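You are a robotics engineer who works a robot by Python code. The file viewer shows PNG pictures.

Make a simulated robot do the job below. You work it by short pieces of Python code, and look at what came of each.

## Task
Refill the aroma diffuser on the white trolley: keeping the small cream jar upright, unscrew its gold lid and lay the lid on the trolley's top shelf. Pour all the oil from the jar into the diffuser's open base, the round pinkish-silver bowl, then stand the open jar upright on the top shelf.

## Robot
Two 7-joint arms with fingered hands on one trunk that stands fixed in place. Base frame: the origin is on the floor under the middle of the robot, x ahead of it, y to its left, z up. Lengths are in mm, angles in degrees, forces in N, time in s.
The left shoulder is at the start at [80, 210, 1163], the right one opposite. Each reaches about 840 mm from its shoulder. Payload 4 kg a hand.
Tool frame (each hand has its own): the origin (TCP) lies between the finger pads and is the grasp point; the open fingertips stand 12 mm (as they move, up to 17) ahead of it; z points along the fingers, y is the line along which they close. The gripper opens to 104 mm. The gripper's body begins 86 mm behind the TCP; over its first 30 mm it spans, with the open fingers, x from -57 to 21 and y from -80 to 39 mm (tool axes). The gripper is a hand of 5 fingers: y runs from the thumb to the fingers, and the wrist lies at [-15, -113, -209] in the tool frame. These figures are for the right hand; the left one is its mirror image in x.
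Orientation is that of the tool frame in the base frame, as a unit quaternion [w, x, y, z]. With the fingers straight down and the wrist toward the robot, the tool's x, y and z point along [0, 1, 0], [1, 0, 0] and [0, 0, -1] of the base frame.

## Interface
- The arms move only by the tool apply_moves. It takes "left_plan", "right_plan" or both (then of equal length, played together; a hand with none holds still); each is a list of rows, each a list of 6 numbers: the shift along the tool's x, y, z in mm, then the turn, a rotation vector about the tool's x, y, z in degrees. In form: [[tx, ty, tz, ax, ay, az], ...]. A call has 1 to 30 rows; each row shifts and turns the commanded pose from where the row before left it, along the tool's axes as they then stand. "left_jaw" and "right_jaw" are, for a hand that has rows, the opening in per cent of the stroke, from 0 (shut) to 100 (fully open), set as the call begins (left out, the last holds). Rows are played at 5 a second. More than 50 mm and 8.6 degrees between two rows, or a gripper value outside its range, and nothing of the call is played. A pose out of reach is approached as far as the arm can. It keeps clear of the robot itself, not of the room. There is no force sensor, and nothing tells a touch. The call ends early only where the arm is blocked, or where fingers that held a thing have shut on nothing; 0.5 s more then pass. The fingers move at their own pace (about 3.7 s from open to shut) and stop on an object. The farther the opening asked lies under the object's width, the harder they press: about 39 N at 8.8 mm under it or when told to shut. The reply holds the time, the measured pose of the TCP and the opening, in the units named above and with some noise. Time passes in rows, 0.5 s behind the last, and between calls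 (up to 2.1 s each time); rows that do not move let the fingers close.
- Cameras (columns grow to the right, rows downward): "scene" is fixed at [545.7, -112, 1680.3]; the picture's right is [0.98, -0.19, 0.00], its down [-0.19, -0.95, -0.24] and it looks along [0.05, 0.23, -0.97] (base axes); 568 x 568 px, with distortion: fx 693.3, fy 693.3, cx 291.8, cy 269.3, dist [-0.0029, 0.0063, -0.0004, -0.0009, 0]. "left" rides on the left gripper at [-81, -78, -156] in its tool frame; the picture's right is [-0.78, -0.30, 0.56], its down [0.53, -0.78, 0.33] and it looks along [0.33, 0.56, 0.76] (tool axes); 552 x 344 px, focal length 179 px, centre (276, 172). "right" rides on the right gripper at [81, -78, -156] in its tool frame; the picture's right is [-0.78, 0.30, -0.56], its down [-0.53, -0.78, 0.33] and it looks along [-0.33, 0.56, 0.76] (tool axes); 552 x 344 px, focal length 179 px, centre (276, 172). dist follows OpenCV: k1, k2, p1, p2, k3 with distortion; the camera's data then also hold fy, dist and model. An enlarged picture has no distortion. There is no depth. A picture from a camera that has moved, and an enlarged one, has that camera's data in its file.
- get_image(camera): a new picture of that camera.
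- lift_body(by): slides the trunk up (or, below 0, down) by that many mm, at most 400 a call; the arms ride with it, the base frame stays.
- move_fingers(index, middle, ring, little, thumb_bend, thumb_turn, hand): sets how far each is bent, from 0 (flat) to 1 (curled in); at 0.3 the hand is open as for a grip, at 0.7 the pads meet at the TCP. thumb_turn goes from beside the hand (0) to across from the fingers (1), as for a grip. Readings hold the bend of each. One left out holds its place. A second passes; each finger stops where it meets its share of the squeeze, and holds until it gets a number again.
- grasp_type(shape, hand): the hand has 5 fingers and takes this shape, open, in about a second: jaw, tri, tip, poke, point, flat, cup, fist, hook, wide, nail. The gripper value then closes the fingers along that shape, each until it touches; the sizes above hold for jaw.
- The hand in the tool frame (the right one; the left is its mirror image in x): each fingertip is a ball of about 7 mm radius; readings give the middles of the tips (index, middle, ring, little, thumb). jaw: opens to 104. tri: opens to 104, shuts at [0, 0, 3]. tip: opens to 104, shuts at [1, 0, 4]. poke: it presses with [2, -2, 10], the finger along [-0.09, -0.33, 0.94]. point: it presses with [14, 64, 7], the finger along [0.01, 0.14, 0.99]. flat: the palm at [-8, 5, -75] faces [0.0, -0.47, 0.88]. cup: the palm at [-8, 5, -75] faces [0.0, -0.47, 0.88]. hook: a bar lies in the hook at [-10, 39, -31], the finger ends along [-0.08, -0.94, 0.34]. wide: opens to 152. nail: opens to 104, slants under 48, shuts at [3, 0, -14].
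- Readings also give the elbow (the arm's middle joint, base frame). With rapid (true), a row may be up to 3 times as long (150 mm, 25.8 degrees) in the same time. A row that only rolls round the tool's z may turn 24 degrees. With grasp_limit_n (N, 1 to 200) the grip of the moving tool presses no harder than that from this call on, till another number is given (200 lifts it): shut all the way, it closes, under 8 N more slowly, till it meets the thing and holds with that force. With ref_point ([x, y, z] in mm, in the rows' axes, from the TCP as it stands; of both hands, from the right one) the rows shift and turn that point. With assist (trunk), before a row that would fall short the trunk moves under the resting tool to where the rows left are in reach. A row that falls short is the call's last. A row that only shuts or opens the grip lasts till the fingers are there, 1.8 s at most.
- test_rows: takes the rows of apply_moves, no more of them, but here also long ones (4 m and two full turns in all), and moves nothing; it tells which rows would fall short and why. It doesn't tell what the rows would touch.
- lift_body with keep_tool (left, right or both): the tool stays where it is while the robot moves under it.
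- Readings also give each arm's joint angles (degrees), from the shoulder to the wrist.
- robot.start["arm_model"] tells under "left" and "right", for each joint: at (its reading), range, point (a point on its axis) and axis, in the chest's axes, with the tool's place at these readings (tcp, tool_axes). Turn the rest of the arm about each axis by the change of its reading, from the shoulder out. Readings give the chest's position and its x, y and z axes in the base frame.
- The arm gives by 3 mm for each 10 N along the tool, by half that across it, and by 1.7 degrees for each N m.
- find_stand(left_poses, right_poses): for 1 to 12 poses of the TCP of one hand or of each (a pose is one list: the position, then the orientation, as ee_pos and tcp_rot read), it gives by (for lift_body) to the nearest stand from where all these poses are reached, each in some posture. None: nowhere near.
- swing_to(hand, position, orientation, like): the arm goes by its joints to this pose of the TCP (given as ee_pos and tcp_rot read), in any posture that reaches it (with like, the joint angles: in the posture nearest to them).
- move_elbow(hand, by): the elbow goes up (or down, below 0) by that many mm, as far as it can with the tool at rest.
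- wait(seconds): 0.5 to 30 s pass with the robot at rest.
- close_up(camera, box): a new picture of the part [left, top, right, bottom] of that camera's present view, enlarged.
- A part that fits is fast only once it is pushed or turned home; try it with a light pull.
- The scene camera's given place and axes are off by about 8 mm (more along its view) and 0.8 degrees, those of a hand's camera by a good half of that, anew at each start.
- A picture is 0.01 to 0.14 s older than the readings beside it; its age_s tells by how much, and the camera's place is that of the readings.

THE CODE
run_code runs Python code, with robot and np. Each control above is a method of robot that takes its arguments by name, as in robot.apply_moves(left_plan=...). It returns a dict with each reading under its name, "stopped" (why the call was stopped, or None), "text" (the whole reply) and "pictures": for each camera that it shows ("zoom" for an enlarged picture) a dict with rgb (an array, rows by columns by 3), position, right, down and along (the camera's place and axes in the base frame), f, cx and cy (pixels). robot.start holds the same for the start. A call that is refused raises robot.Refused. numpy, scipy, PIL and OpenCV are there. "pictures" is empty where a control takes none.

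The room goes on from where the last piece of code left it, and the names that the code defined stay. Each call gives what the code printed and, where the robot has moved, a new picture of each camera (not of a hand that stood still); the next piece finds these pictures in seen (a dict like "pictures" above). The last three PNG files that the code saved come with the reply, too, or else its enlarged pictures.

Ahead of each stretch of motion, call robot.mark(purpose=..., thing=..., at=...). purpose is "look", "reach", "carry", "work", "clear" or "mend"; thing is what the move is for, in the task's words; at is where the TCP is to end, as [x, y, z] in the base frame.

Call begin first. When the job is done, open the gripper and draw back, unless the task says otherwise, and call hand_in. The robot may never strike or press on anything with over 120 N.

Request:
begin()

```text
The code runs in /workdir/runs/start0.
t: 0.0
left_ee_pos: [459.8, 244.3, 965.8]
left_tcp_rot: [-0.001, 0.707, 0.707, 0.0]
left_opening: 103.7
left_shape: jaw
left_bend: [0.3, 0.3, 0.3, 0.3, 0.3, 0.97]
left_fingertips: [[-6.2, 58.5, 2.9], [10.8, 59.2, 4.6], [28.5, 59.6, -0.5], [43.0, 56.9, -19.4], [-0.2, -58.7, 1.5]]
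left_joint angles: [15.4, 33.4, -5.9, 119.3, 9.9, -115.4, -2.2]
left_elbow: [220.5, 253.1, 901.5]
right_ee_pos: [584.6, -92.0, 982.0]
right_tcp_rot: [-0.002, 0.707, 0.708, -0.001]
right_opening: 103.7
right_shape: jaw
right_bend: [0.3, 0.3, 0.3, 0.3, 0.3, 0.97]
right_fingertips: [[5.8, 57.9, 3.6], [-10.8, 59.0, 4.7], [-28.4, 59.6, -0.4], [-43.7, 57.0, -19.0], [-0.9, -59.6, 1.6]]
right_joint angles: [0.0, 52.3, -21.6, 88.3, 5.7, -102.3, 22.1]
right_elbow: [308.1, -215.5, 963.5]
trunk travel left (down, up): [-538.0, 302.0]
chest position: [4.1, 0.2, 1162.0]
chest axes: [[1.0, 0.0004, -0.0028], [-0.0004, 1.0, -0.0004], [0.0028, 0.0004, 1.0]]
at 0 s; pictures: scene, right, left
```

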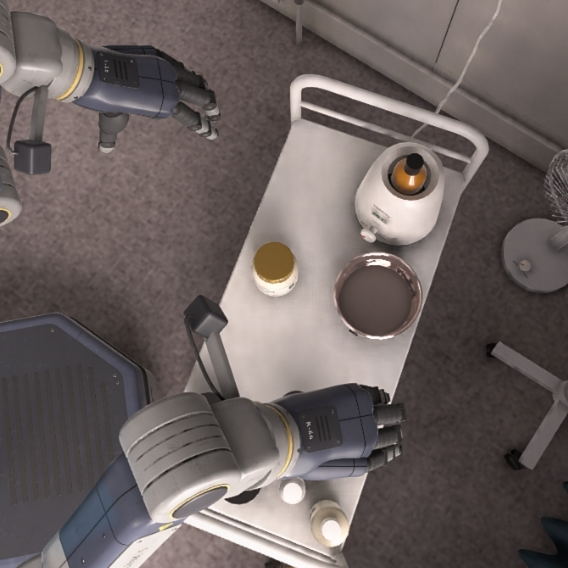

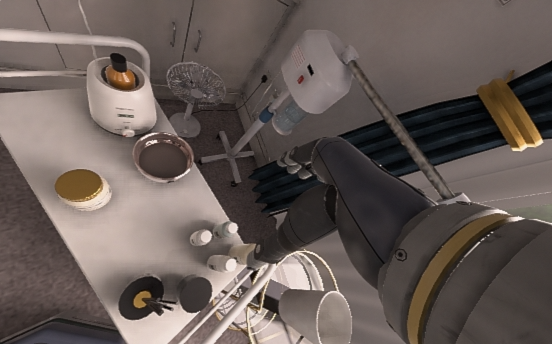

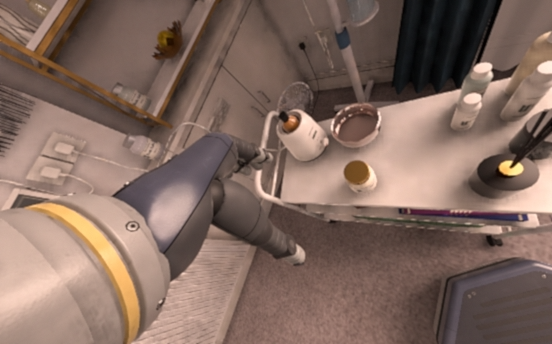

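```python
import json
s=robot.start
print(s.keys())
for k,p in s['pictures'].items():
    print(k,{a:b for a,b in p.items() if a!='rgb'})
print(json.dumps(s['arm_model'],default=lambda x:x.tolist()))
from PIL import Image
z1=robot.close_up(camera='scene',box=[228,222,324,318])
z2=robot.close_up(camera='right',box=[45,150,125,230])
z3=robot.close_up(camera='left',box=[330,145,390,205])
for z in (z1,z2,z3):
    p=z['pictures']['zoom'];print({a:b for a,b in p.items() if a!='rgb'},p['rgb'].shape)
```

```text
dict_keys(['stopped', 'text', 't', 'left_ee_pos', 'left_tcp_rot', 'left_opening', 'left_shape', 'left_bend', 'left_fingertips', 'left_joint angles', 'left_elbow', 'right_ee_pos', 'right_tcp_rot', 'right_opening', 'right_shape', 'right_bend', 'right_fingertips', 'right_joint angles', 'right_elbow', 'trunk travel left (down, up)', 'chest position', 'chest axes', 'pictures', 'arm_model'])
scene {'position': array([ 545.7, -112. , 1680.3]), 'right': array([ 0.9815, -0.1916,  0.    ]), 'down': array([-0.1862, -0.9537, -0.2363]), 'along': array([ 0.0453,  0.2319, -0.9717]), 'f': 693.3, 'cx': 291.8, 'cy': 269.3, 'fy': 693.3, 'dist': array([-0.0029,  0.0063, -0.0004, -0.0009,  0.    ]), 'model': 'radial', 'age_s': 0.1}
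right {'position': array([ 506.8,   -8. , 1136.4]), 'right': array([ 0.2991, -0.7759,  0.5554]), 'down': array([-0.7759, -0.5366, -0.3318]), 'along': array([ 0.5553, -0.3317, -0.7626]), 'f': 178.7, 'cx': 276.0, 'cy': 172.0, 'age_s': 0.026}
left {'position': array([ 383.8,  161.1, 1122.4]), 'right': array([-0.2968, -0.7769, -0.5552]), 'down': array([-0.7777,  0.534 , -0.3316]), 'along': array([ 0.5542,  0.3333, -0.7628]), 'f': 178.7, 'cx': 276.0, 'cy': 172.0, 'age_s': 0.026}
{"left": {"at": [15.43, 33.4, -5.86, 119.35, 9.86, -115.4, -2.21], "range": [[-107.0, 107.0], [-66.0, 124.0], [-147.0, 147.0], [2.0, 147.0], [-164.0, 164.0], [-115.0, 115.0], [-172.0, 172.0]], "point": [[76.6, 209.6, 70.4], [76.8, 209.6, 0.4], [124.7, 222.8, -74.6], [220.1, 251.2, -260.6], [246.8, 250.8, -166.2], [340.4, 257.8, 14.9], [382.8, 257.9, -40.9]], "axis": [[-0.0028, -0.0004, 1.0], [0.2661, -0.9639, 0.0004], [-0.533, -0.1468, 0.8333], [0.1827, -0.9816, -0.0561], [-0.4589, -0.0347, -0.8878], [0.031, -0.9993, 0.023], [-0.6053, -0.0005, 0.796]], "slides": [false, false, false, false, false, false, false], "tcp": [454.8, 242.9, -193.9], "tool_axes": [[-0.0004, 1.0, 0.0003], [1.0, 0.0004, 0.0044], [0.0044, 0.0003, -1.0]]}, "right": {"at": [0.04, 52.25, -21.63, 88.29, 5.71, -102.34, 22.12], "range": [[-107.0, 107.0], [-66.0, 124.0], [-147.0, 147.0], [2.0, 147.0], [-164.0, 164.0], [-115.0, 115.0], [-172.0, 172.0]], "point": [[76.6, -210.4, 70.2], [76.8, -210.4, 0.2], [148.1, -210.4, -54.7], [303.2, -217.9, -197.5], [344.4, -182.3, -115.9], [464.8, -107.3, 30.6], [507.2, -107.2, -25.1]], "axis": [[0.0028, 0.0004, -1.0], [-0.0006, -1.0, -0.0004], [0.7924, -0.0003, -0.61], [0.2243, -0.9298, 0.2918], [0.5907, 0.3679, 0.7182], [0.3003, -0.9263, 0.2275], [0.6054, 0.0008, -0.7959]], "slides": [false, false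, false, false, false, false, false], "tcp": [579.2, -92.1, -178.1], "tool_axes": [[-0.0007, 1.0, 0.0004], [1.0, 0.0007, 0.0045], [0.0045, 0.0004, -1.0]]}}
{'position': array([ 545.7, -112. , 1680.3]), 'right': array([ 0.9815, -0.1916,  0.    ]), 'down': array([-0.1862, -0.9537, -0.2363]), 'along': array([ 0.0453,  0.2319, -0.9717]), 'f': 4101.9, 'cx': 377.2, 'cy': 279.9, 'age_s': 0.1} (568, 568, 3)
{'position': array([ 506.8,   -8. , 1136.4]), 'right': array([ 0.2991, -0.7759,  0.5554]), 'down': array([-0.7759, -0.5366, -0.3318]), 'along': array([ 0.5553, -0.3317, -0.7626]), 'f': 768.4, 'cx': 1097.3, 'cy': 94.6, 'age_s': 0.026} (344, 552, 3)
{'position': array([ 383.8,  161.1, 1122.4]), 'right': array([-0.2968, -0.7769, -0.5552]), 'down': array([-0.7777,  0.534 , -0.3316]), 'along': array([ 0.5542,  0.3333, -0.7628]), 'f': 1024.5, 'cx': -205.6, 'cy': 154.8, 'age_s': 0.026} (344, 552, 3)
at 0 s; pictures: 002_zoom.png, 003_zoom.png, 004_zoom.png
```

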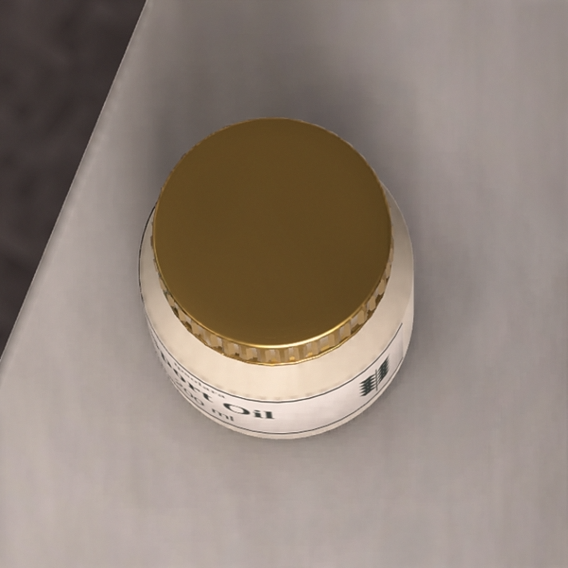

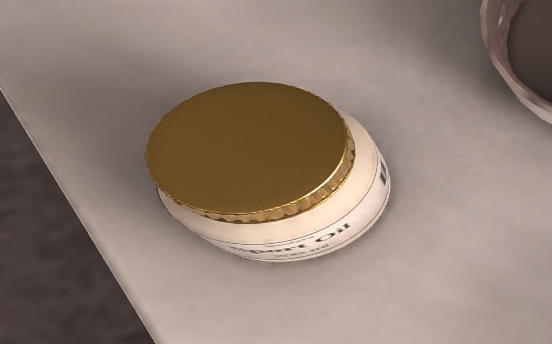

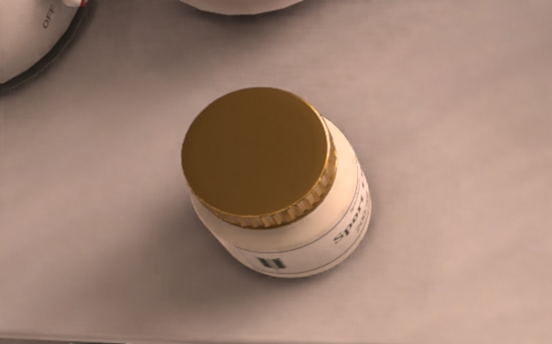

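```python
def ray(p,u,v):
    d=p['along']+p['right']*(u-p['cx'])/p['f']+p['down']*(v-p['cy'])/p['f']
    return np.array(p['position'],float),d/np.linalg.norm(d)
def tri(*rays):
    A=np.zeros((3,3));b=np.zeros(3)
    for o,d in rays:
        M=np.eye(3)-np.outer(d,d);A+=M;b+=M@o
    x=np.linalg.solve(A,b)
    return x,[round(float(np.linalg.norm(np.cross(x-o,d))),1) for o,d in rays]
def onz(p,u,v,z):
    o,d=ray(p,u,v);return o+d*(z-o[2])/d[2]
def proj(p,X):
    X=np.atleast_2d(X)-p['position']
    zz=X@p['along']
    return np.stack([p['cx']+p['f']*(X@p['right'])/zz,p['cy']+p['f']*(X@p['down'])/zz],-1)
np.set_printoptions(precision=2,suppress=True,linewidth=150)
J=[z['pictures']['zoom'] for z in (z1,z2,z3)]
print(tri(ray(J[0],272,233),ray(J[1],247,148),ray(J[2],255,152)))
print(tri(ray(J[1],247,148),ray(J[2],255,152)))
S0=s['pictures']
b1=robot.close_up(camera='scene',box=[320,238,436,354])
b2=robot.close_up(camera='right',box=[120,120,205,195])
b3=robot.close_up(camera='left',box=[320,95,390,160])
B=[z['pictures']['zoom'] for z in (b1,b2,b3)]
```

```text
(array([567.09, 150.35, 676.57]), [5.8, 5.0, 4.2])
(array([563.99, 151.81, 685.29]), [2.9, 2.9])
at 0 s; pictures: 005_zoom.png, 006_zoom.png, 007_zoom.png
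```

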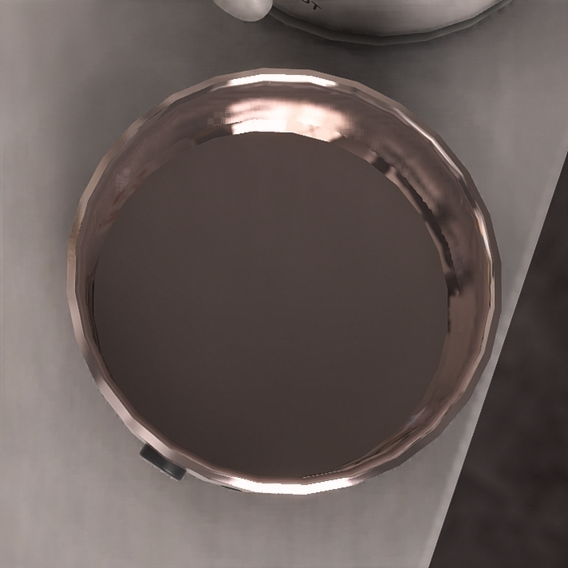

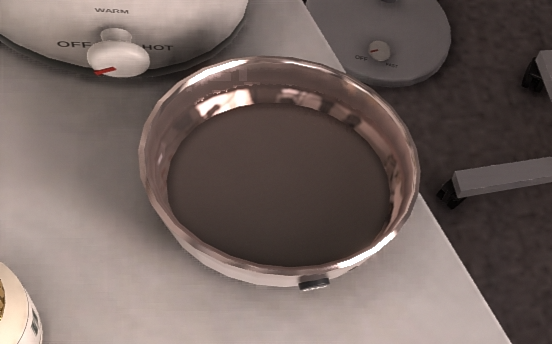

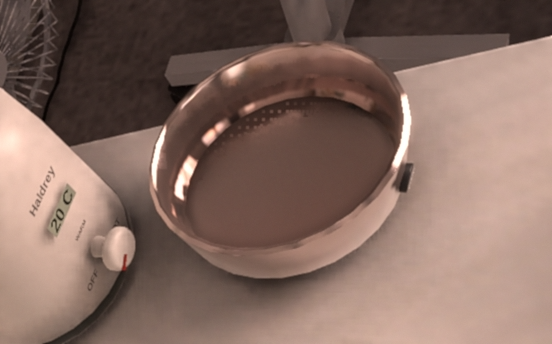

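```python
c1=robot.close_up(camera='scene',box=[340,130,470,260])
c2=robot.close_up(camera='right',box=[100,210,290,330])
c3=robot.close_up(camera='left',box=[400,40,552,230])
C=[z['pictures']['zoom'] for z in (c1,c2,c3)]
```

```text
at 0 s; pictures: 008_zoom.png, 009_zoom.png, 010_zoom.png
```

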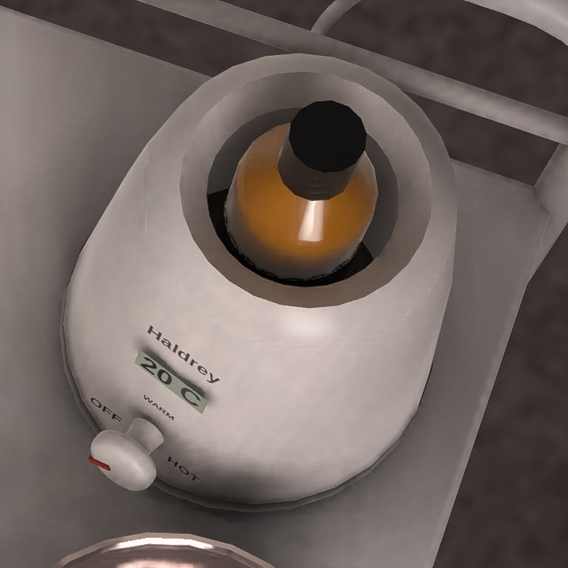

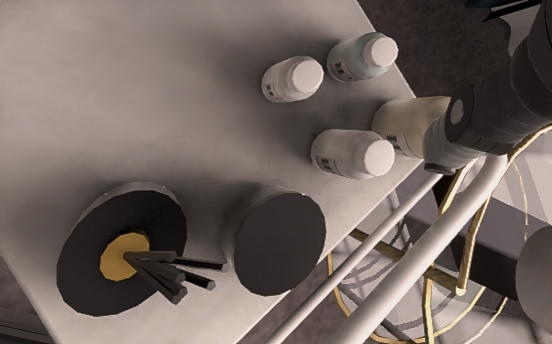

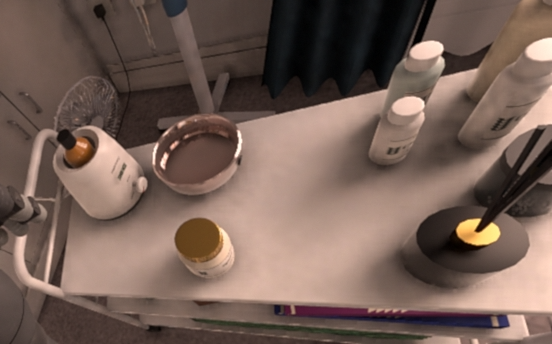

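```python
d1=robot.close_up(camera='scene',box=[80,30,230,180])
d2=robot.close_up(camera='scene',box=[230,370,420,560])
d3=robot.close_up(camera='right',box=[60,40,200,145])
D=[z['pictures']['zoom'] for z in (d1,d2,d3)]
```

```text
at 0 s; pictures: 011_zoom.png, 012_zoom.png, 013_zoom.png
```

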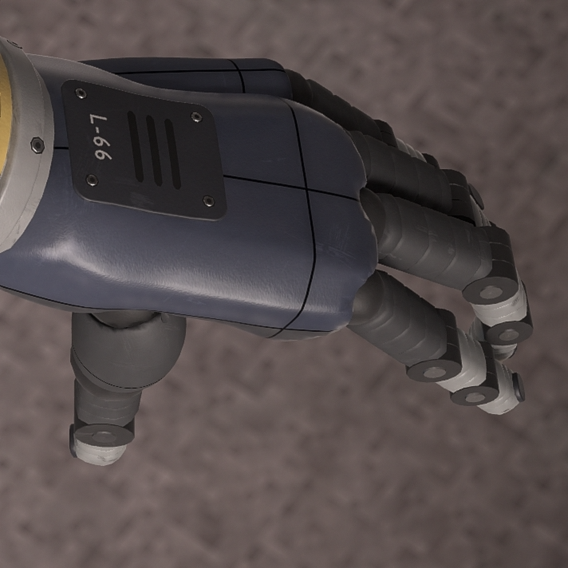

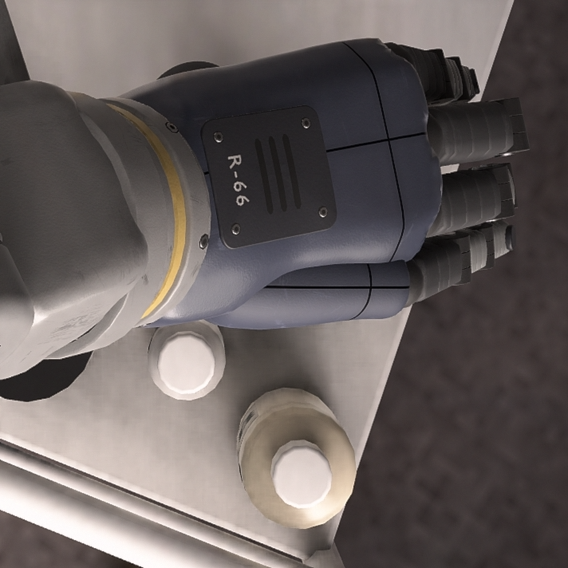

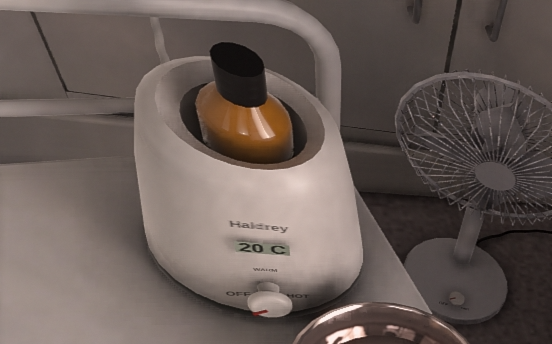

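```python
from scipy.spatial.transform import Rotation as Rot
from scipy.optimize import least_squares
obs={
'lid':[(0,J[0],272,233),(1,J[1],247,148),(2,J[2],255,152)],
'btn':[(0,B[0],163,462),(1,B[1],314,284),(2,B[2],406,177)],
'red':[(0,C[0],99,464),(1,B[1],105,71),(2,B[2],126,263)],
'20C':[(0,C[0],171,381),(1,D[2],263,248),(2,B[2],62,210)],
'cap':[(0,C[0],328,136),(1,D[2],237,58),(2,C[2],65,137)],
'bw':[(0,D[1],187,364),(1,C[1],378,158),(2,C[2],543,50)],
'bs':[(1,C[1],308,75),(2,C[2],408,107)],
'bg':[(1,C[1],383,51),(2,C[2],428,50)],
'reed':[(1,C[1],125,256),(2,C[2],477,233)],
}
def adj(p,c):
    # c: shift (cam axes), rotvec deg (cam axes)
    M=np.stack([p['right'],p['down'],p['along']],1)
    M2=M@Rot.from_rotvec(np.radians(c[3:6])).as_matrix()
    q=dict(p);q['position']=p['position']+M@c[:3];q['right'],q['down'],q['along']=M2.T
    return q
names=list(obs)
X0=np.array([tri(*[ray(p,u,v) for _,p,u,v in obs[n]])[0] for n in names])
for n in names: print(n,tri(*[ray(p,u,v) for _,p,u,v in obs[n]]))
sig=np.array([[5,5,8,.5,.5,.5],[2.7,2.7,4,.27,.27,.27],[2.7,2.7,4,.27,.27,.27]])
def res(x):
    c=x[:18].reshape(3,6);X=x[18:].reshape(-1,3);r=list((c/sig).ravel())
    for n,P in zip(names,X):
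        for k,p,u,v in obs[n]:
            r+=list((proj(adj(p,c[k]),P)[0]-[u,v])/1.5)
    return np.array(r)
o=least_squares(res,np.r_[np.zeros(18),X0.ravel()])
cal=o.x[:18].reshape(3,6);print(cal);print(o.fun[18:])
for n,P in zip(names,o.x[18:].reshape(-1,3)):print(n,P)
def Rq(q): return Rot.from_quat([q[1],q[2],q[3],q[0]]).as_matrix()
tips=np.array(s['left_fingertips'])@Rq(s['left_tcp_rot']).T+s['left_ee_pos']
print(proj(D[0],tips));print(proj(adj(D[0],cal[0]),tips))
tips=np.array(s['right_fingertips'])@Rq(s['right_tcp_rot']).T+s['right_ee_pos']
print(proj(D[1],tips));print(proj(adj(D[1],cal[0]),tips))
```

```text
lid (array([567.09, 150.35, 676.57]), [5.8, 5.0, 4.2])
btn (array([670.49,  32.93, 610.23]), [7.0, 5.9, 5.1])
red (array([712.35, 176.24, 631.4 ]), [6.9, 6.3, 4.2])
20C (array([735.77, 187.94, 678.36]), [6.7, 6.1, 4.2])
cap (array([783.72, 229.02, 775.53]), [6.1, 6.1, 1.3])
bw (array([ 538.33, -175.19,  713.41]), [7.6, 4.6, 7.2])
bs (array([572.53, -96.77, 691.58]), [1.2, 1.2])
bg (array([ 609.93, -140.  ,  708.02]), [0.6, 0.6])
reed (array([436.23, -50.41, 674.22]), [2.0, 2.0])
[[ 3.33 -2.21  8.58  0.27 -0.23 -0.65]
 [ 2.14 -0.64  0.69  0.05  0.26  0.26]
 [ 0.33  2.41 -1.79 -0.11  0.07  0.08]]
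[-0.93 -0.31  1.13 -0.93  0.13  0.29  0.07  0.16 -0.33 -0.22  0.1  -0.03  0.06  0.2  -0.14 -0.29  0.12  0.11  0.25  0.21 -0.57 -0.49  0.44  0.08
  0.18  0.22 -0.46  0.35 -1.15 -0.51  0.97 -0.56 -0.39  0.07  1.33  0.74  0.19  0.76 -0.77 -0.33  0.28  1.16 -1.1  -0.47  0.16  0.44 -0.44 -0.19]
lid [569.12 153.83 668.4 ]
btn [671.57  35.2  608.95]
red [714.5  179.46 626.99]
20C [737.62 191.   675.2 ]
cap [784.87 231.8  775.61]
bw [ 538.84 -172.05  715.15]
bs [ 576.3  -103.31  678.1 ]
bg [ 614.72 -148.07  695.39]
reed [435.6  -54.89 660.5 ]
[[484.09 367.83]
 [477.73 318.2 ]
 [467.34 256.59]
 [442.26 182.9 ]
 [ 86.68 417.54]]
[[486.18 378.9 ]
 [480.47 328.77]
 [470.71 266.54]
 [446.   191.99]
 [ 84.61 424.79]]
[[453.34  67.26]
 [467.22 116.35]
 [483.13 168.86]
 [494.5  217.91]
 [111.83 156.59]]
[[450.89  91.91]
 [464.41 141.94]
 [479.9  195.62]
 [490.69 246.03]
 [103.5  178.48]]
at 0 s; pictures: none, as the robot has not moved
```

```python
e1=robot.close_up(camera='scene',box=[240,60,380,200])
e2=robot.close_up(camera='left',box=[240,140,340,220])
e3=robot.close_up(camera='right',box=[0,20,160,240])
E=[z['pictures']['zoom'] for z in (e1,e2,e3)]
```

```text
at 0 s; pictures: 014_zoom.png, 015_zoom.png, 016_zoom.png
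```

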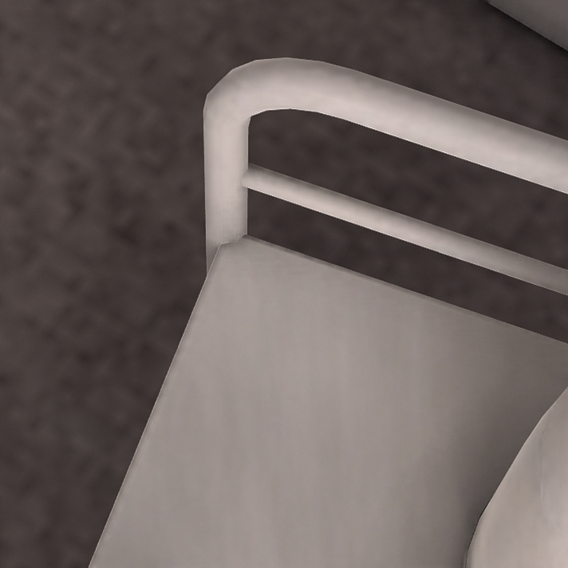

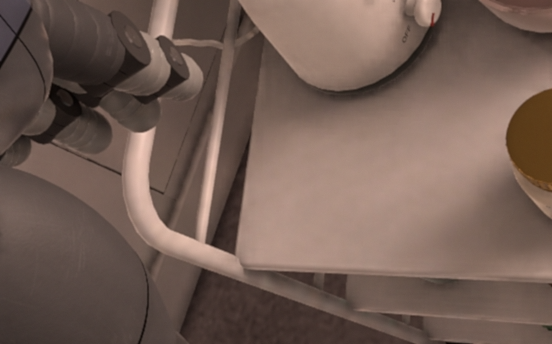

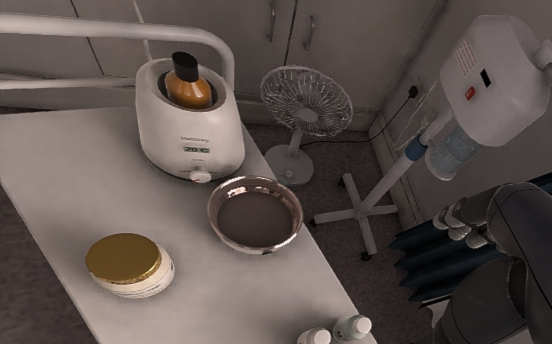

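```python
import cv2
lines={
'near':[(0,E[0],215,252),(0,E[0],90,566),(0,J[0],148,0),(0,J[0],0,364),(1,J[1],0,89),(1,J[1],156,344),(1,E[2],0,182),(1,E[2],100,344),(2,E[1],243,266),(2,E[1],552,279)],
'far':[(0,B[0],568,152),(0,B[0],428,568),(1,B[1],302,0),(1,B[1],510,344),(2,B[2],75,146),(2,B[2],552,37),(1,C[1],357,0),(1,C[1],416,96),(2,C[2],245,120),(2,C[2],470,70)],
'end':[(0,E[0],245,237),(0,E[0],568,344),(1,D[2],0,164),(1,D[2],133,157),(2,E[1],237,250),(2,E[1],262,45)]}
circ={
'lid':[(0,J[0],272,118),(0,J[0],153,233),(0,J[0],391,233),(0,J[0],272,347),(1,J[1],146,157),(1,J[1],348,141),(1,J[1],255,82),(1,J[1],235,214),(2,J[2],181,154),(2,J[2],329,148),(2,J[2],260,87),(2,J[2],250,216)],
'rim':[(0,B[0],67,275),(0,B[0],501,290),(0,B[0],283,68),(0,B[0],285,495),(1,B[1],139,158),(1,B[1],420,175),(1,B[1],268,56),(1,B[1],290,276),(2,B[2],150,180),(2,B[2],411,115),(2,B[2],318,42),(2,B[2],245,255)]}
lt=np.array(s['left_fingertips'])@Rq(s['left_tcp_rot']).T+s['left_ee_pos']
def res2(x):
    r=list(res(x[:18+3*len(names)]));c=x[:18].reshape(3,6);y=x[18+3*len(names):]
    zs,h,dn,df,de=y[:5];n=np.array([np.cos(h),np.sin(h),0]);t=np.array([-np.sin(h),np.cos(h),0])
    for nm,ax,d in(('near',n,dn),('far',n,df),('end',t,de)):
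        for k,p,u,v in lines[nm]: r.append((onz(adj(p,c[k]),u,v,zs)@ax-d)/1.5)
    for i,nm in enumerate(circ):
        cx,cy,cz,rr=y[5+4*i:9+4*i]
        for k,p,u,v in circ[nm]: r.append((np.linalg.norm(onz(adj(p,c[k]),u,v,cz)[:2]-[cx,cy])-rr)/0.6)
    r+=list((proj(adj(D[0],c[0]),lt[[0,4]])-[[497,391],[98,442]]).ravel()/6)
    return np.array(r)
o2=least_squares(res2,np.r_[o.x,590,-0.58,350,600,600,568,153,670,30,710,90,640,65])
cal=o2.x[:18].reshape(3,6);print(cal)
y=o2.x[18+3*len(names):];print(y,np.degrees(y[1]))
cov=np.linalg.inv(o2.jac.T@o2.jac);print(np.sqrt(np.diag(cov))[-13:])
print(o2.fun[66:])
for n,P in zip(names,o2.x[18:18+27].reshape(-1,3)):print(n,P)
def circle(c,r,n=90):
    a=np.linspace(0,2*np.pi,n);return np.c_[c[0]+r*np.cos(a),c[1]+r*np.sin(a),np.full(n,c[2])]
def overlay(p,curves,sc=1):
    im=cv2.resize(np.ascontiguousarray(p['rgb']),None,fx=sc,fy=sc,interpolation=cv2.INTER_CUBIC)
    cols=[(255,0,0),(0,255,0),(0,120,255),(255,255,0),(255,0,255),(0,255,255)]
    for i,cu in enumerate(curves):
        uv=proj(p,cu)*sc
        for q in uv:
            if np.all(np.abs(q)<1e4): cv2.circle(im,(int(round(q[0])),int(round(q[1]))),1,cols[i%6],-1)
    return im
jc=y[5:7];zl=y[7];zs=y[0]
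ims=[overlay(adj(J[k],cal[k]),[circle([*jc,zl],y[8]),circle([*jc,zl-15],31),circle([*jc,zs],34),circle([*jc,zs+55],36)],2) for k in range(3)]
for k in range(3): Image.fromarray(ims[k]).save(f'ov{k}.png')
```

```text
[[ 2.78 -4.8   7.16  0.3  -0.38 -0.63]
 [ 1.26 -1.06 -3.57  0.04  0.16  0.35]
 [-1.52  4.39 -3.81 -0.16  0.04  0.03]]
[582.65  -0.53 340.76 647.8  697.79 567.14 156.3  673.05  29.94 713.52  83.44 643.8   67.25] -30.63999281748777
[8.31 0.   2.54 4.62 5.49 2.04 1.89 6.65 0.39 3.49 1.93 7.12 0.81]
[ 0.14  0.42  0.24 -0.07 -0.21 -0.34 -0.03  0.17  0.03 -0.34  0.53 -0.06 -0.23 -1.08 -0.56 -1.01 -0.03  0.19  2.48 -0.23 -0.41  0.16  0.18 -0.99
 -0.33  1.4   0.08  0.75 -0.46 -0.35 -0.44  0.97 -0.6   0.35  0.81 -0.59 -0.08 -0.43  0.1  -0.15  0.78  0.45 -0.24  0.1   0.31 -0.07  0.09  0.77
 -1.14 -0.99 -0.28 -0.13 -0.51 -0.93]
lid [566.3  156.37 673.02]
btn [668.49  38.19 613.1 ]
red [711.28 182.07 631.29]
20C [734.54 193.62 678.88]
cap [781.85 234.16 779.51]
bw [ 536.37 -168.79  718.15]
bs [573.42 -99.64 682.45]
bg [ 611.78 -144.33  699.31]
reed [433.37 -51.2  665.97]
at 0 s; pictures: ov0.png, ov1.png, ov2.png
```

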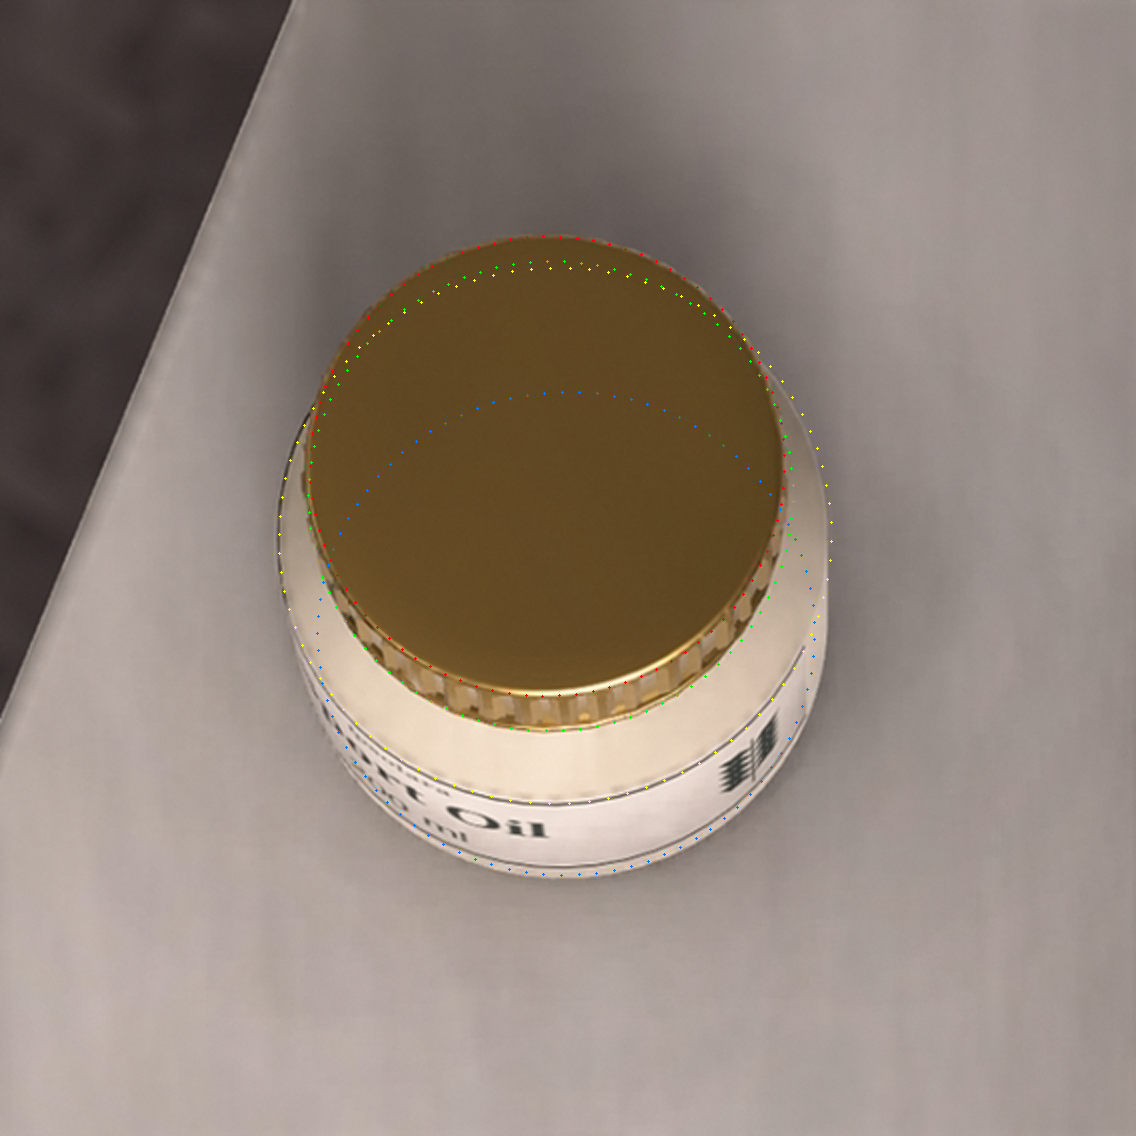

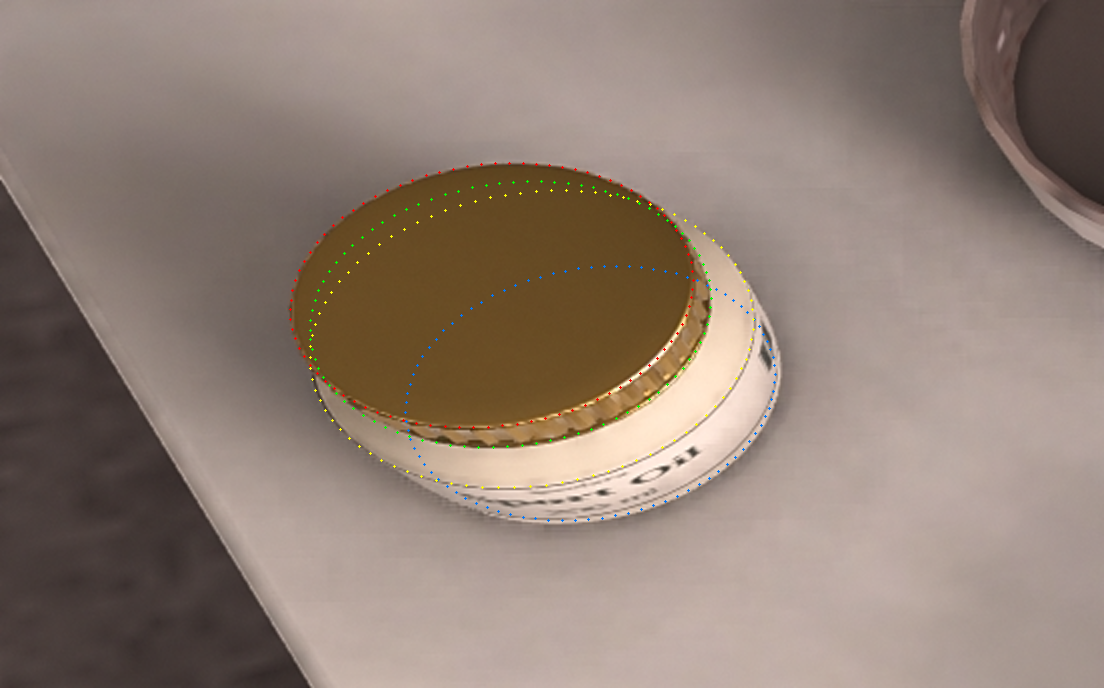

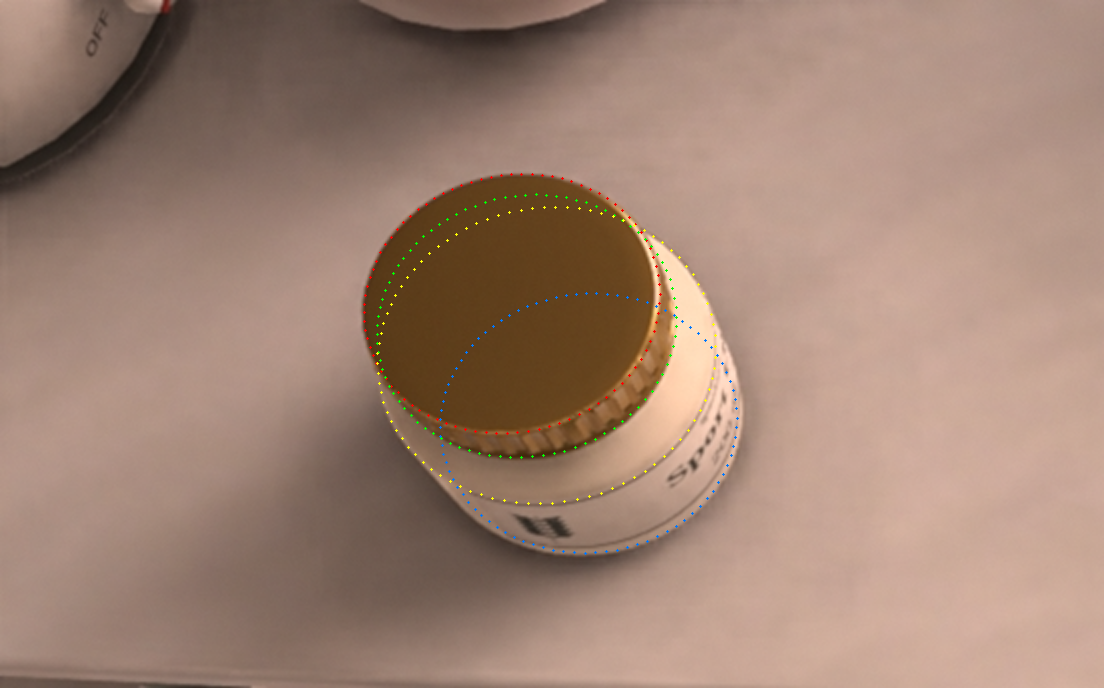

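```python
AM=s['arm_model']
def fk(hand,q,chest=None,axes=None,full=False):
    m=AM[hand];R=np.eye(3);t=np.zeros(3);pts=[];axs=[]
    for i in range(7):
        p=np.array(m['point'][i]);a=np.array(m['axis'][i]);a=a/np.linalg.norm(a)
        pts.append(R@p+t);axs.append(R@a)
        Ri=Rot.from_rotvec(a*np.radians(q[i]-m['at'][i])).as_matrix()
        t=R@(p-Ri@p)+t;R=R@Ri
    P=R@np.array(m['tcp'])+t;Rt=R@np.array(m['tool_axes']).T
    A=np.array(s['chest axes'] if axes is None else axes).T;c=np.array(s['chest position'] if chest is None else chest)
    if full: return A@P+c,A@Rt,np.array(pts)@A.T+c
    return A@P+c,A@Rt
print(fk('left',s['left_joint angles'],full=True))
def ik(hand,P,R,q0,cz,w=0.02,qref=None):
    rg=np.array(AM[hand]['range']);q0=np.clip(q0,rg[:,0]+1.1,rg[:,1]-1.1)
    qr=q0 if qref is None else np.array(qref)
    def f(q):
        p,r=fk(hand,q,[4.1,.2,cz]);return np.r_[p-P,np.degrees(Rot.from_matrix(r@R.T).as_rotvec())*3,(q-qr)*w]
    o=least_squares(f,q0,bounds=(rg[:,0]+1,rg[:,1]-1),max_nfev=60)
    return o.x,np.linalg.norm(o.fun[:6])
def hv(a): a=np.radians(a);return np.array([np.cos(a),np.sin(a),0])
Z=np.array([0,0,1.])
def Rdown(psi): y=hv(psi);z=-Z;return np.stack([np.cross(y,z),y,z],1)
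def Rside(d,th):
    z=hv(d)*np.cos(np.radians(th))-Z*np.sin(np.radians(th));y=hv(d+90);return np.stack([np.cross(y,z),y,z],1)
def quat(R): q=Rot.from_matrix(R).as_quat();return [q[3],q[0],q[1],q[2]]
for cz in (1162,1080,1020,960):
    print('chest',cz)
    for d in (-30,-45):
        q,e=ik('left',np.array([567,156,633.]),Rside(d,13),[0,40,0,60,0,0,-80],cz);print(' L',d,q,round(e,1),fk('left',q,[4.1,.2,cz],full=True)[2][3])
    q=np.array(s['right_joint angles'])
    for psi in (-60,-30,0,40,80,110,140):
        q,e=ik('right',np.array([567,156,676.]),Rdown(psi),q,cz);print(' R',psi,q,round(e,1),fk('right',q,[4.1,.2,cz],full=True)[2][3])
```

```text
(array([458.33, 242.74, 966.51]), array([[ 0.,  1.,  0.],
       [ 1., -0., -0.],
       [-0.,  0., -1.]]), array([[  80.81,  209.86, 1232.1 ],
       [  80.82,  209.83, 1162.1 ],
       [ 128.51,  223.  , 1086.96],
       [ 223.39,  251.32,  900.68],
       [ 250.44,  250.92,  994.98],
       [ 344.73,  257.89, 1175.73],
       [ 386.92,  257.91, 1119.77]]))
chest 1162
 L -30 [-6.14  9.15 -7.19 36.1  34.02 38.43 59.34] 0.0 [108.95 209.35 862.78]
 L -45 [-37.33  20.37  85.39  34.83 104.96 -45.93 -70.7 ] 0.1 [150.51 131.64 880.3 ]
 R -60 [-45.8   63.01 -30.65   3.    -6.04 -68.14 119.68] 48.6 [ 269.22  -31.16 1010.63]
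 R -30 [-45.63  61.63 -33.9    3.    -8.94 -58.21  97.76] 16.6 [ 268.03  -34.83 1004.97]
 R 0 [-35.92  52.81 -37.2   21.46  -5.54 -50.74  67.96] 0.0 [273.83 -85.32 968.09]
 R 40 [-23.97  48.26 -37.66  30.45  25.53 -37.13   4.45] 0.0 [ 280.9  -134.61  950.58]
 R 80 [-27.5   61.14 -12.96   3.    53.24 -45.05 -75.92] 7.3 [ 307.78  -97.13 1000.23]
 R 110 [ -26.69   62.36  -13.59    3.     54.73  -56.29 -101.78] 39.2 [ 312.48  -98.97 1005.7 ]
 R 140 [ -27.91   64.09  -18.42    3.     52.91  -65.75 -123.2 ] 69.1 [ 315.07  -93.28 1013.93]
chest 1080
 L -30 [-5.49 -0.62 -5.43 64.34 51.28 23.74 36.69] 0.0 [ 57.87 213.94 780.36]
 L -45 [ -0.21   0.34   3.    63.46 146.98 -18.5  -68.13] 0.1 [ 62.53 208.86 780.01]
 R -60 [-46.45  70.54 -30.4    3.    -5.16 -79.18 115.22] 29.5 [279.23 -16.22 963.91]
 R -30 [-43.41  65.59 -34.27  12.46  -6.42 -73.27  91.14] 0.0 [282.21 -35.24 941.08]
 R 0 [-29.5   52.44 -39.37  41.07  -1.88 -66.62  61.92] 0.0 [ 286.04 -108.65  885.  ]
 R 40 [-18.15  49.37 -40.84  47.39  24.48 -52.27   8.82] 0.0 [ 292.09 -154.66  873.29]
 R 80 [-21.64  58.87 -26.71  25.17  53.97 -58.75 -58.14] 0.0 [ 314.44 -127.16  909.74]
 R 110 [-25.87  70.09 -21.78   3.    60.46 -67.08 -95.87] 19.6 [332.32 -96.45 960.46]
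 R 140 [ -27.23   71.47  -25.48    3.     59.17  -76.13 -118.59] 51.3 [332.75 -90.22 967.67]
chest 1020
 L -30 [-1.35 -4.01 -8.82 79.25 77.52 18.09  7.86] 0.0 [ 40.15 213.85 722.25]
 L -45 [  7.96  -3.01  -4.88  78.44 111.07 -10.93 -31.5 ] 0.1 [ 45.2  206.57 721.59]
 R -60 [-46.7   76.11 -30.32   3.    -4.9  -86.31 111.94] 20.0 [285.19  -8.07 931.36]
 R -30 [-39.28  65.56 -35.63  26.29  -4.91 -84.58  86.92] 0.0 [294.56 -50.43 881.22]
 R 0 [-27.22  55.48 -40.18  48.97   1.09 -75.64  58.95] 0.0 [ 299.01 -112.44  837.54]
 R 40 [-16.52  52.57 -40.52  54.73  25.31 -61.63  10.1 ] 0.0 [ 304.25 -157.43  825.71]
 R 80 [-18.64  60.42 -29.87  35.38  53.14 -66.34 -49.96] 0.0 [ 323.29 -138.88  856.94]
 R 110 [-25.64  75.77 -23.28   3.    60.93 -74.13 -91.93] 9.8 [342.49 -93.36 928.55]
 R 140 [ -26.99   76.89  -26.35    3.     60.01  -82.96 -115.38] 42.4 [341.74 -87.25 934.62]
chest 960
 L -30 [ -2.08  -5.06  -8.13  91.63 111.54  19.09 -28.02] 0.0 [ 34.73 214.33 663.04]
 L -45 [  8.07  -4.03  -4.95  90.78  54.7  -12.56  25.79] 0.1 [ 39.95 205.77 662.27]
 R -60 [-46.83  81.72 -30.38   3.    -4.84 -92.55 108.64] 14.0 [289.75  -2.31 899.86]
 R -30 [-37.48  68.82 -35.91  32.88  -3.58 -92.59  83.28] 0.0 [305.46 -52.75 836.63]
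 R 0 [-26.39  60.02 -39.57  53.62   3.63 -83.45  56.25] 0.0 [ 312.54 -109.4   796.88]
 R 40 [-16.47  57.02 -38.46  59.15  26.38 -70.11  10.55] 0.0 [ 317.69 -153.1   783.67]
 R 80 [-17.66  64.   -29.31  40.94  52.08 -73.42 -44.68] 0.0 [ 333.61 -139.96  812.91]
 R 110 [-25.58  81.46 -22.63   3.    59.69 -80.35 -88.22] 3.7 [349.43 -90.14 897.33]
 R 140 [ -26.87   82.32  -25.14    3.     59.12  -89.02 -112.24] 36.9 [347.87 -84.41 902.07]
at 0 s; pictures: none, as the robot has not moved
```

```python
jar=np.array([567,156,583.]);bowl=np.array([713.5,83.4,644])
def pourpose(tilt,uh,phi,lip,th=14,hg=53,hl=88,rl=27):
    R0=Rside(uh+phi,th);u=hv(uh)
    T=Rot.from_rotvec(np.cross(Z,u)*np.radians(tilt)).as_matrix()
    return lip+T@(-(hl-hg)*Z-rl*u),T@R0
for cz in (1030,):
  for uh,phi in((-65,45),(-65,35),(-72,42)):
    print(cz,uh,phi)
    q=np.array([-3,-3,-7,76,70,19,15.])
    for tilt,dz in((0,100),(45,65),(70,40),(90,25),(115,22),(140,22)):
        P,R=pourpose(tilt,uh,phi,np.array([700,88,644+dz]))
        q,e=ik('left',P,R,q,cz);pts=fk('left',q,[4.1,.2,cz],full=True)[2]
        print(tilt,q,round(e,1),'tcp',P.round(),'elb',pts[3].round(),'wr',pts[5].round(),'cam',(P+R@[-81,-78,-156]).round())
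f1=robot.close_up(camera='left',box=[480,90,552,190]);F=[f1['pictures']['zoom']]
f2=robot.close_up(camera='right',box=[125,280,195,320]);F.append(f2['pictures']['zoom'])
```

```text
1030 -65 45
0 [-17.54  22.67  -3.21  63.43 104.2   38.53 -16.3 ] 0.0 tcp [689. 112. 709.] elb [174. 182. 746.] wr [456.  77. 745.] cam [538.  84. 825.]
45 [-19.62  26.96  -4.42  63.44 108.54  52.73 -65.04] 0.0 tcp [681. 128. 703.] elb [193. 172. 754.] wr [467.  51. 775.] cam [570.  15. 812.]
70 [-21.67  32.32  -6.86  55.15 104.12  60.45 -82.8 ] 0.0 tcp [682. 126. 697.] elb [215. 159. 766.] wr [482.  20. 772.] cam [588. -24. 773.]
90 [-23.78  38.08  -9.26  44.67 100.09  65.93 -94.74] 0.0 tcp [685. 120. 696.] elb [237. 145. 782.] wr [495.  -9. 762.] cam [600. -48. 734.]
115 [ -27.19   47.28  -12.41   27.44   95.85   71.44 -108.38] 0.0 tcp [691. 106. 705.] elb [267. 119. 812.] wr [512. -44. 750.] cam [608. -66. 691.]
140 [ -31.82   58.48  -16.1     3.     92.32   73.31 -117.45] 5.9 tcp [699.  90. 710.] elb [293.  85. 857.] wr [519. -67. 730.] cam [609. -67. 645.]
1030 -65 35
0 [ -7.33  19.97  -9.65  67.16 113.05  25.14 -25.27] 0.0 tcp [689. 112. 709.] elb [164. 203. 741.] wr [453. 118. 745.] cam [535. 111. 825.]
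45 [ -9.03  26.34 -14.08  70.13 128.65  49.59 -81.18] 0.0 tcp [681. 128. 703.] elb [196. 197. 753.] wr [469.  82. 803.] cam [571.  35. 830.]
70 [-12.94  33.58 -17.45  61.21 124.26  61.69 -96.61] 0.0 tcp [682. 126. 697.] elb [228. 182. 770.] wr [490.  38. 808.] cam [593. -12. 797.]
90 [ -17.21   41.01  -20.42   48.74  120.47   69.36 -106.22] 0.0 tcp [685. 120. 696.] elb [257. 163. 791.] wr [509.  -2. 800.] cam [608. -45. 759.]
115 [ -24.6    53.16  -23.89   25.17  116.94   75.47 -115.58] 0.0 tcp [691. 106. 705.] elb [293. 122. 836.] wr [532. -52. 785.] cam [621. -72. 713.]
140 [ -31.66   62.01  -27.71    3.    113.94   74.38 -124.52] 16.0 tcp [699.  90. 710.] elb [304.  83. 874.] wr [533. -77. 761.] cam [625. -81. 662.]
1030 -72 42
0 [ -7.19  20.5   -9.55  66.48 112.98  24.82 -25.16] 0.0 tcp [692. 114. 709.] elb [167. 202. 742.] wr [456. 119. 745.] cam [539. 112. 825.]
45 [ -8.29  24.67 -13.97  68.74 121.09  43.5  -75.43] 0.0 tcp [686. 130. 703.] elb [188. 199. 749.] wr [466.  89. 784.] cam [563.  37. 818.]
70 [-11.39  29.61 -17.44  62.13 115.55  53.29 -91.23] 0.0 tcp [687. 128. 697.] elb [211. 190. 760.] wr [477.  52. 783.] cam [577.  -6. 780.]
90 [ -14.82   34.77  -20.45   53.28  110.94   60.23 -102.07] 0.0 tcp [689. 121. 696.] elb [233. 177. 773.] wr [489.  18. 774.] cam [586. -35. 742.]
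115 [ -20.07   42.51  -23.98   39.06  106.48   67.17 -115.42] 0.0 tcp [694. 107. 705.] elb [261. 153. 797.] wr [502. -24. 761.] cam [593. -56. 698.]
140 [ -27.62   52.72  -27.64   15.51  102.71   70.98 -123.74] 0.0 tcp [699.  90. 710.] elb [287. 113. 834.] wr [513. -58. 733.] cam [594. -60. 650.]
at 0 s; pictures: 017_zoom.png, 018_zoom.png
```

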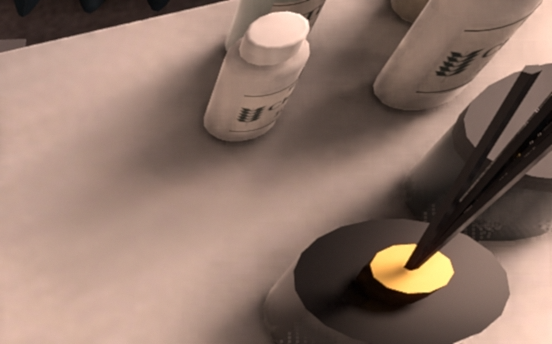

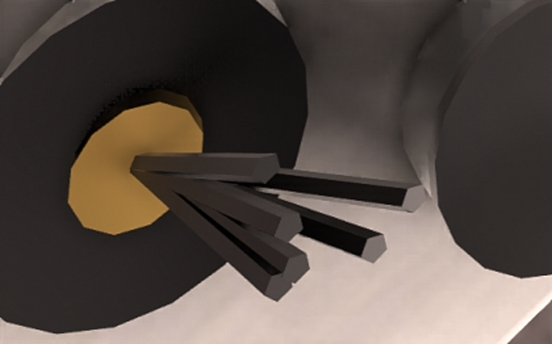

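```python
for uv in ((270,166),(415,197),(374,248),(289,225),(296,266),(279,288)):
    print(uv,tri(ray(adj(F[0],cal[2]),534,68),ray(adj(F[1],cal[1]),*uv)),onz(adj(F[1],cal[1]),*uv,800))
sc=adj(C[0],cal[0])
print('warmer top',[onz(sc,*uv,735) for uv in ((180,180),(432,180),(305,55),(305,306))])
print('warmer base',[onz(sc,*uv,586) for uv in ((60,335),(250,510),(430,385))])
print(tri(ray(sc,306,180),ray(adj(D[2],cal[1]),241,113)))
print('handle',tri(ray(adj(E[0],cal[0]),240,95),ray(adj(E[1],cal[2]),140,205)), tri(ray(adj(E[0],cal[0]),245,175),ray(adj(E[1],cal[2]),200,243)))
print('beige',[onz(adj(D[1],cal[0]),301,474,z) for z in (740,780)])
print('candle',[onz(adj(C[1],cal[1]),280,244,z) for z in (650,670,690)])
```

```text
(270, 166) (array([459.22, -57.79, 803.89]), [0.4, 0.4]) [459.04 -58.11 800.  ]
(415, 197) (array([462.21, -85.58, 771.81]), [6.8, 6.8]) [460.64 -83.82 800.  ]
(374, 248) (array([457.22, -78.06, 785.8 ]), [9.3, 9.3]) [452.3  -81.34 800.  ]
(289, 225) (array([456.13, -62.73, 802.15]), [4.5, 4.5]) [452.16 -66.01 800.  ]
(296, 266) (array([453.82, -64.74, 803.12]), [7.7, 7.7]) [447.21 -70.49 800.  ]
(279, 288) (array([452.08, -62.4 , 807.74]), [8.7, 8.7]) [443.87 -69.68 800.  ]
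warmer top [array([741.69, 244.77, 735.  ]), array([823.79, 229.66, 735.  ]), array([792.26, 280.95, 735.  ]), array([772.71, 194.18, 735.  ])]
warmer base [array([714.22, 247.28, 586.  ]), array([770.18, 166.92, 586.  ]), array([847.53, 202.55, 586.  ])]
(array([783.59, 238.12, 731.95]), [0.2, 0.2])
handle (array([650.68, 405.62, 733.11]), [0.5, 0.5]) (array([656.98, 424.34, 632.51]), [0.2, 0.2])
beige [array([ 575.72, -220.32,  740.  ]), array([ 574.61, -215.44,  780.  ])]
candle [array([ 462.8 , -146.95,  650.  ]), array([ 464.56, -141.25,  670.  ]), array([ 466.32, -135.55,  690.  ])]
at 0 s; pictures: none, as the robot has not moved
```

```python
cz=1075
Ppre=np.array([567,156,636.])-Rside(-30,14)[:,2]*95
qL,e=ik('left',Ppre,Rside(-30,14),[0,-5,-7,70,50,24,37],cz);print(Ppre,qL,e)
q0=np.array(s['left_joint angles'])
for a in np.linspace(0,1,11):
    P,R,pts=fk('left',q0+(qL-q0)*a,[4.1,.2,cz],full=True);print(round(a,1),P.round(),R[:,2],pts[3].round(),pts[5].round())
for uh,phi in((-80,48),(-90,48)):
    q=np.array([-3,-3,-7,76,70,19,15.])
    for tilt,dz in((0,100),(45,65),(70,40),(90,25),(115,22),(140,22)):
        P,R=pourpose(tilt,uh,phi,np.array([698,85,644+dz]))
        q,e=ik('left',P,R,q,cz);pts=fk('left',q,[4.1,.2,cz],full=True)[2]
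        print(tilt,q,round(e,1),'tcp',P.round(),'elb',pts[3].round(),'wr',pts[5].round(),'cam',(P+R@[-81,-78,-156]).round())
```

```text
[487.17 202.09 658.98] [ -7.32 -18.22   3.88  84.65  43.2   16.16  42.86] 0.012301512042997825
0.0 [458. 243. 880.] [ 0. -0. -1.] [223. 251. 814.] [ 345.  258. 1089.]
0.1 [492. 215. 860.] [ 0.08 -0.12 -0.99] [201. 240. 801.] [ 361.  254. 1056.]
0.2 [519. 186. 841.] [ 0.16 -0.26 -0.95] [178. 230. 791.] [ 374.  249. 1019.]
0.3 [539. 159. 822.] [ 0.23 -0.39 -0.89] [153. 222. 784.] [380. 242. 979.]
0.4 [553. 138. 803.] [ 0.3  -0.51 -0.81] [127. 216. 778.] [381. 234. 937.]
0.5 [561. 124. 783.] [ 0.38 -0.6  -0.7 ] [100. 212. 775.] [376. 226. 894.]
0.6 [562. 120. 761.] [ 0.46 -0.66 -0.59] [ 73. 210. 775.] [364. 219. 851.]
0.7 [556. 126. 738.] [ 0.55 -0.68 -0.48] [ 46. 210. 776.] [345. 212. 809.]
0.8 [543. 142. 712.] [ 0.65 -0.65 -0.39] [ 20. 212. 781.] [320. 208. 768.]
0.9 [520. 168. 685.] [ 0.75 -0.59 -0.31] [ -6. 216. 787.] [289. 206. 730.]
1.0 [487. 202. 659.] [ 0.84 -0.49 -0.24] [-31. 223. 796.] [251. 207. 695.]
0 [-10.69  21.04  -3.25  56.96  90.45  18.9   -3.89] 0.0 tcp [693. 112. 709.] elb [169. 194. 788.] wr [458. 125. 745.] cam [540. 115. 825.]
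45 [-14.11  22.63  -3.    59.09  98.24  31.36 -56.11] 0.0 tcp [690. 128. 703.] elb [175. 187. 791.] wr [462. 101. 767.] cam [553.  42. 807.]
70 [-16.56  25.75  -5.58  53.71  91.65  39.8  -72.08] 0.0 tcp [691. 126. 697.] elb [189. 180. 796.] wr [467.  72. 760.] cam [560.   3. 766.]
90 [-19.01  29.38  -7.98  46.68  86.12  46.55 -83.7 ] 0.0 tcp [692. 119. 696.] elb [204. 170. 804.] wr [472.  44. 750.] cam [564. -21. 726.]
115 [-22.49  34.85 -10.68  36.54  80.59  53.89 -99.34] 0.0 tcp [694. 105. 705.] elb [226. 154. 818.] wr [478.  11. 739.] cam [567. -37. 683.]
140 [ -26.29   42.44  -14.32   20.07   75.27   60.56 -111.61] 0.0 tcp [698.  87. 710.] elb [252. 131. 841.] wr [483. -17. 717.] cam [567. -36. 640.]
0 [-4.18 21.8  -3.74 55.98 71.78  3.29 11.74] 0.0 tcp [698. 112. 709.] elb [173. 204. 789.] wr [468. 166. 745.] cam [548. 142. 825.]
45 [ -5.24  22.11  -7.55  59.88 103.02  16.82 -61.79] 0.1 tcp [698. 129. 703.] elb [175. 204. 790.] wr [468. 142. 767.] cam [548.  68. 807.]
70 [ -7.26  23.7  -11.56  56.78  91.77  25.95 -72.58] 0.0 tcp [698. 127. 697.] elb [183. 201. 793.] wr [468. 112. 761.] cam [548.  28. 766.]
90 [ -9.89  25.8  -14.56  52.15  84.42  33.5  -82.4 ] 0.0 tcp [698. 120. 696.] elb [193. 195. 797.] wr [468.  84. 750.] cam [548.   4. 726.]
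115 [-13.98  29.07 -17.24  45.68  78.01  41.73 -97.88] 0.0 tcp [698. 105. 705.] elb [207. 184. 804.] wr [468.  50. 739.] cam [548. -13. 683.]
140 [ -17.95   33.47  -20.45   35.18   71.55   49.06 -111.52] 0.0 tcp [698.  87. 710.] elb [225. 170. 815.] wr [468.  22. 717.] cam [548. -11. 640.]
at 0 s; pictures: none, as the robot has not moved
```

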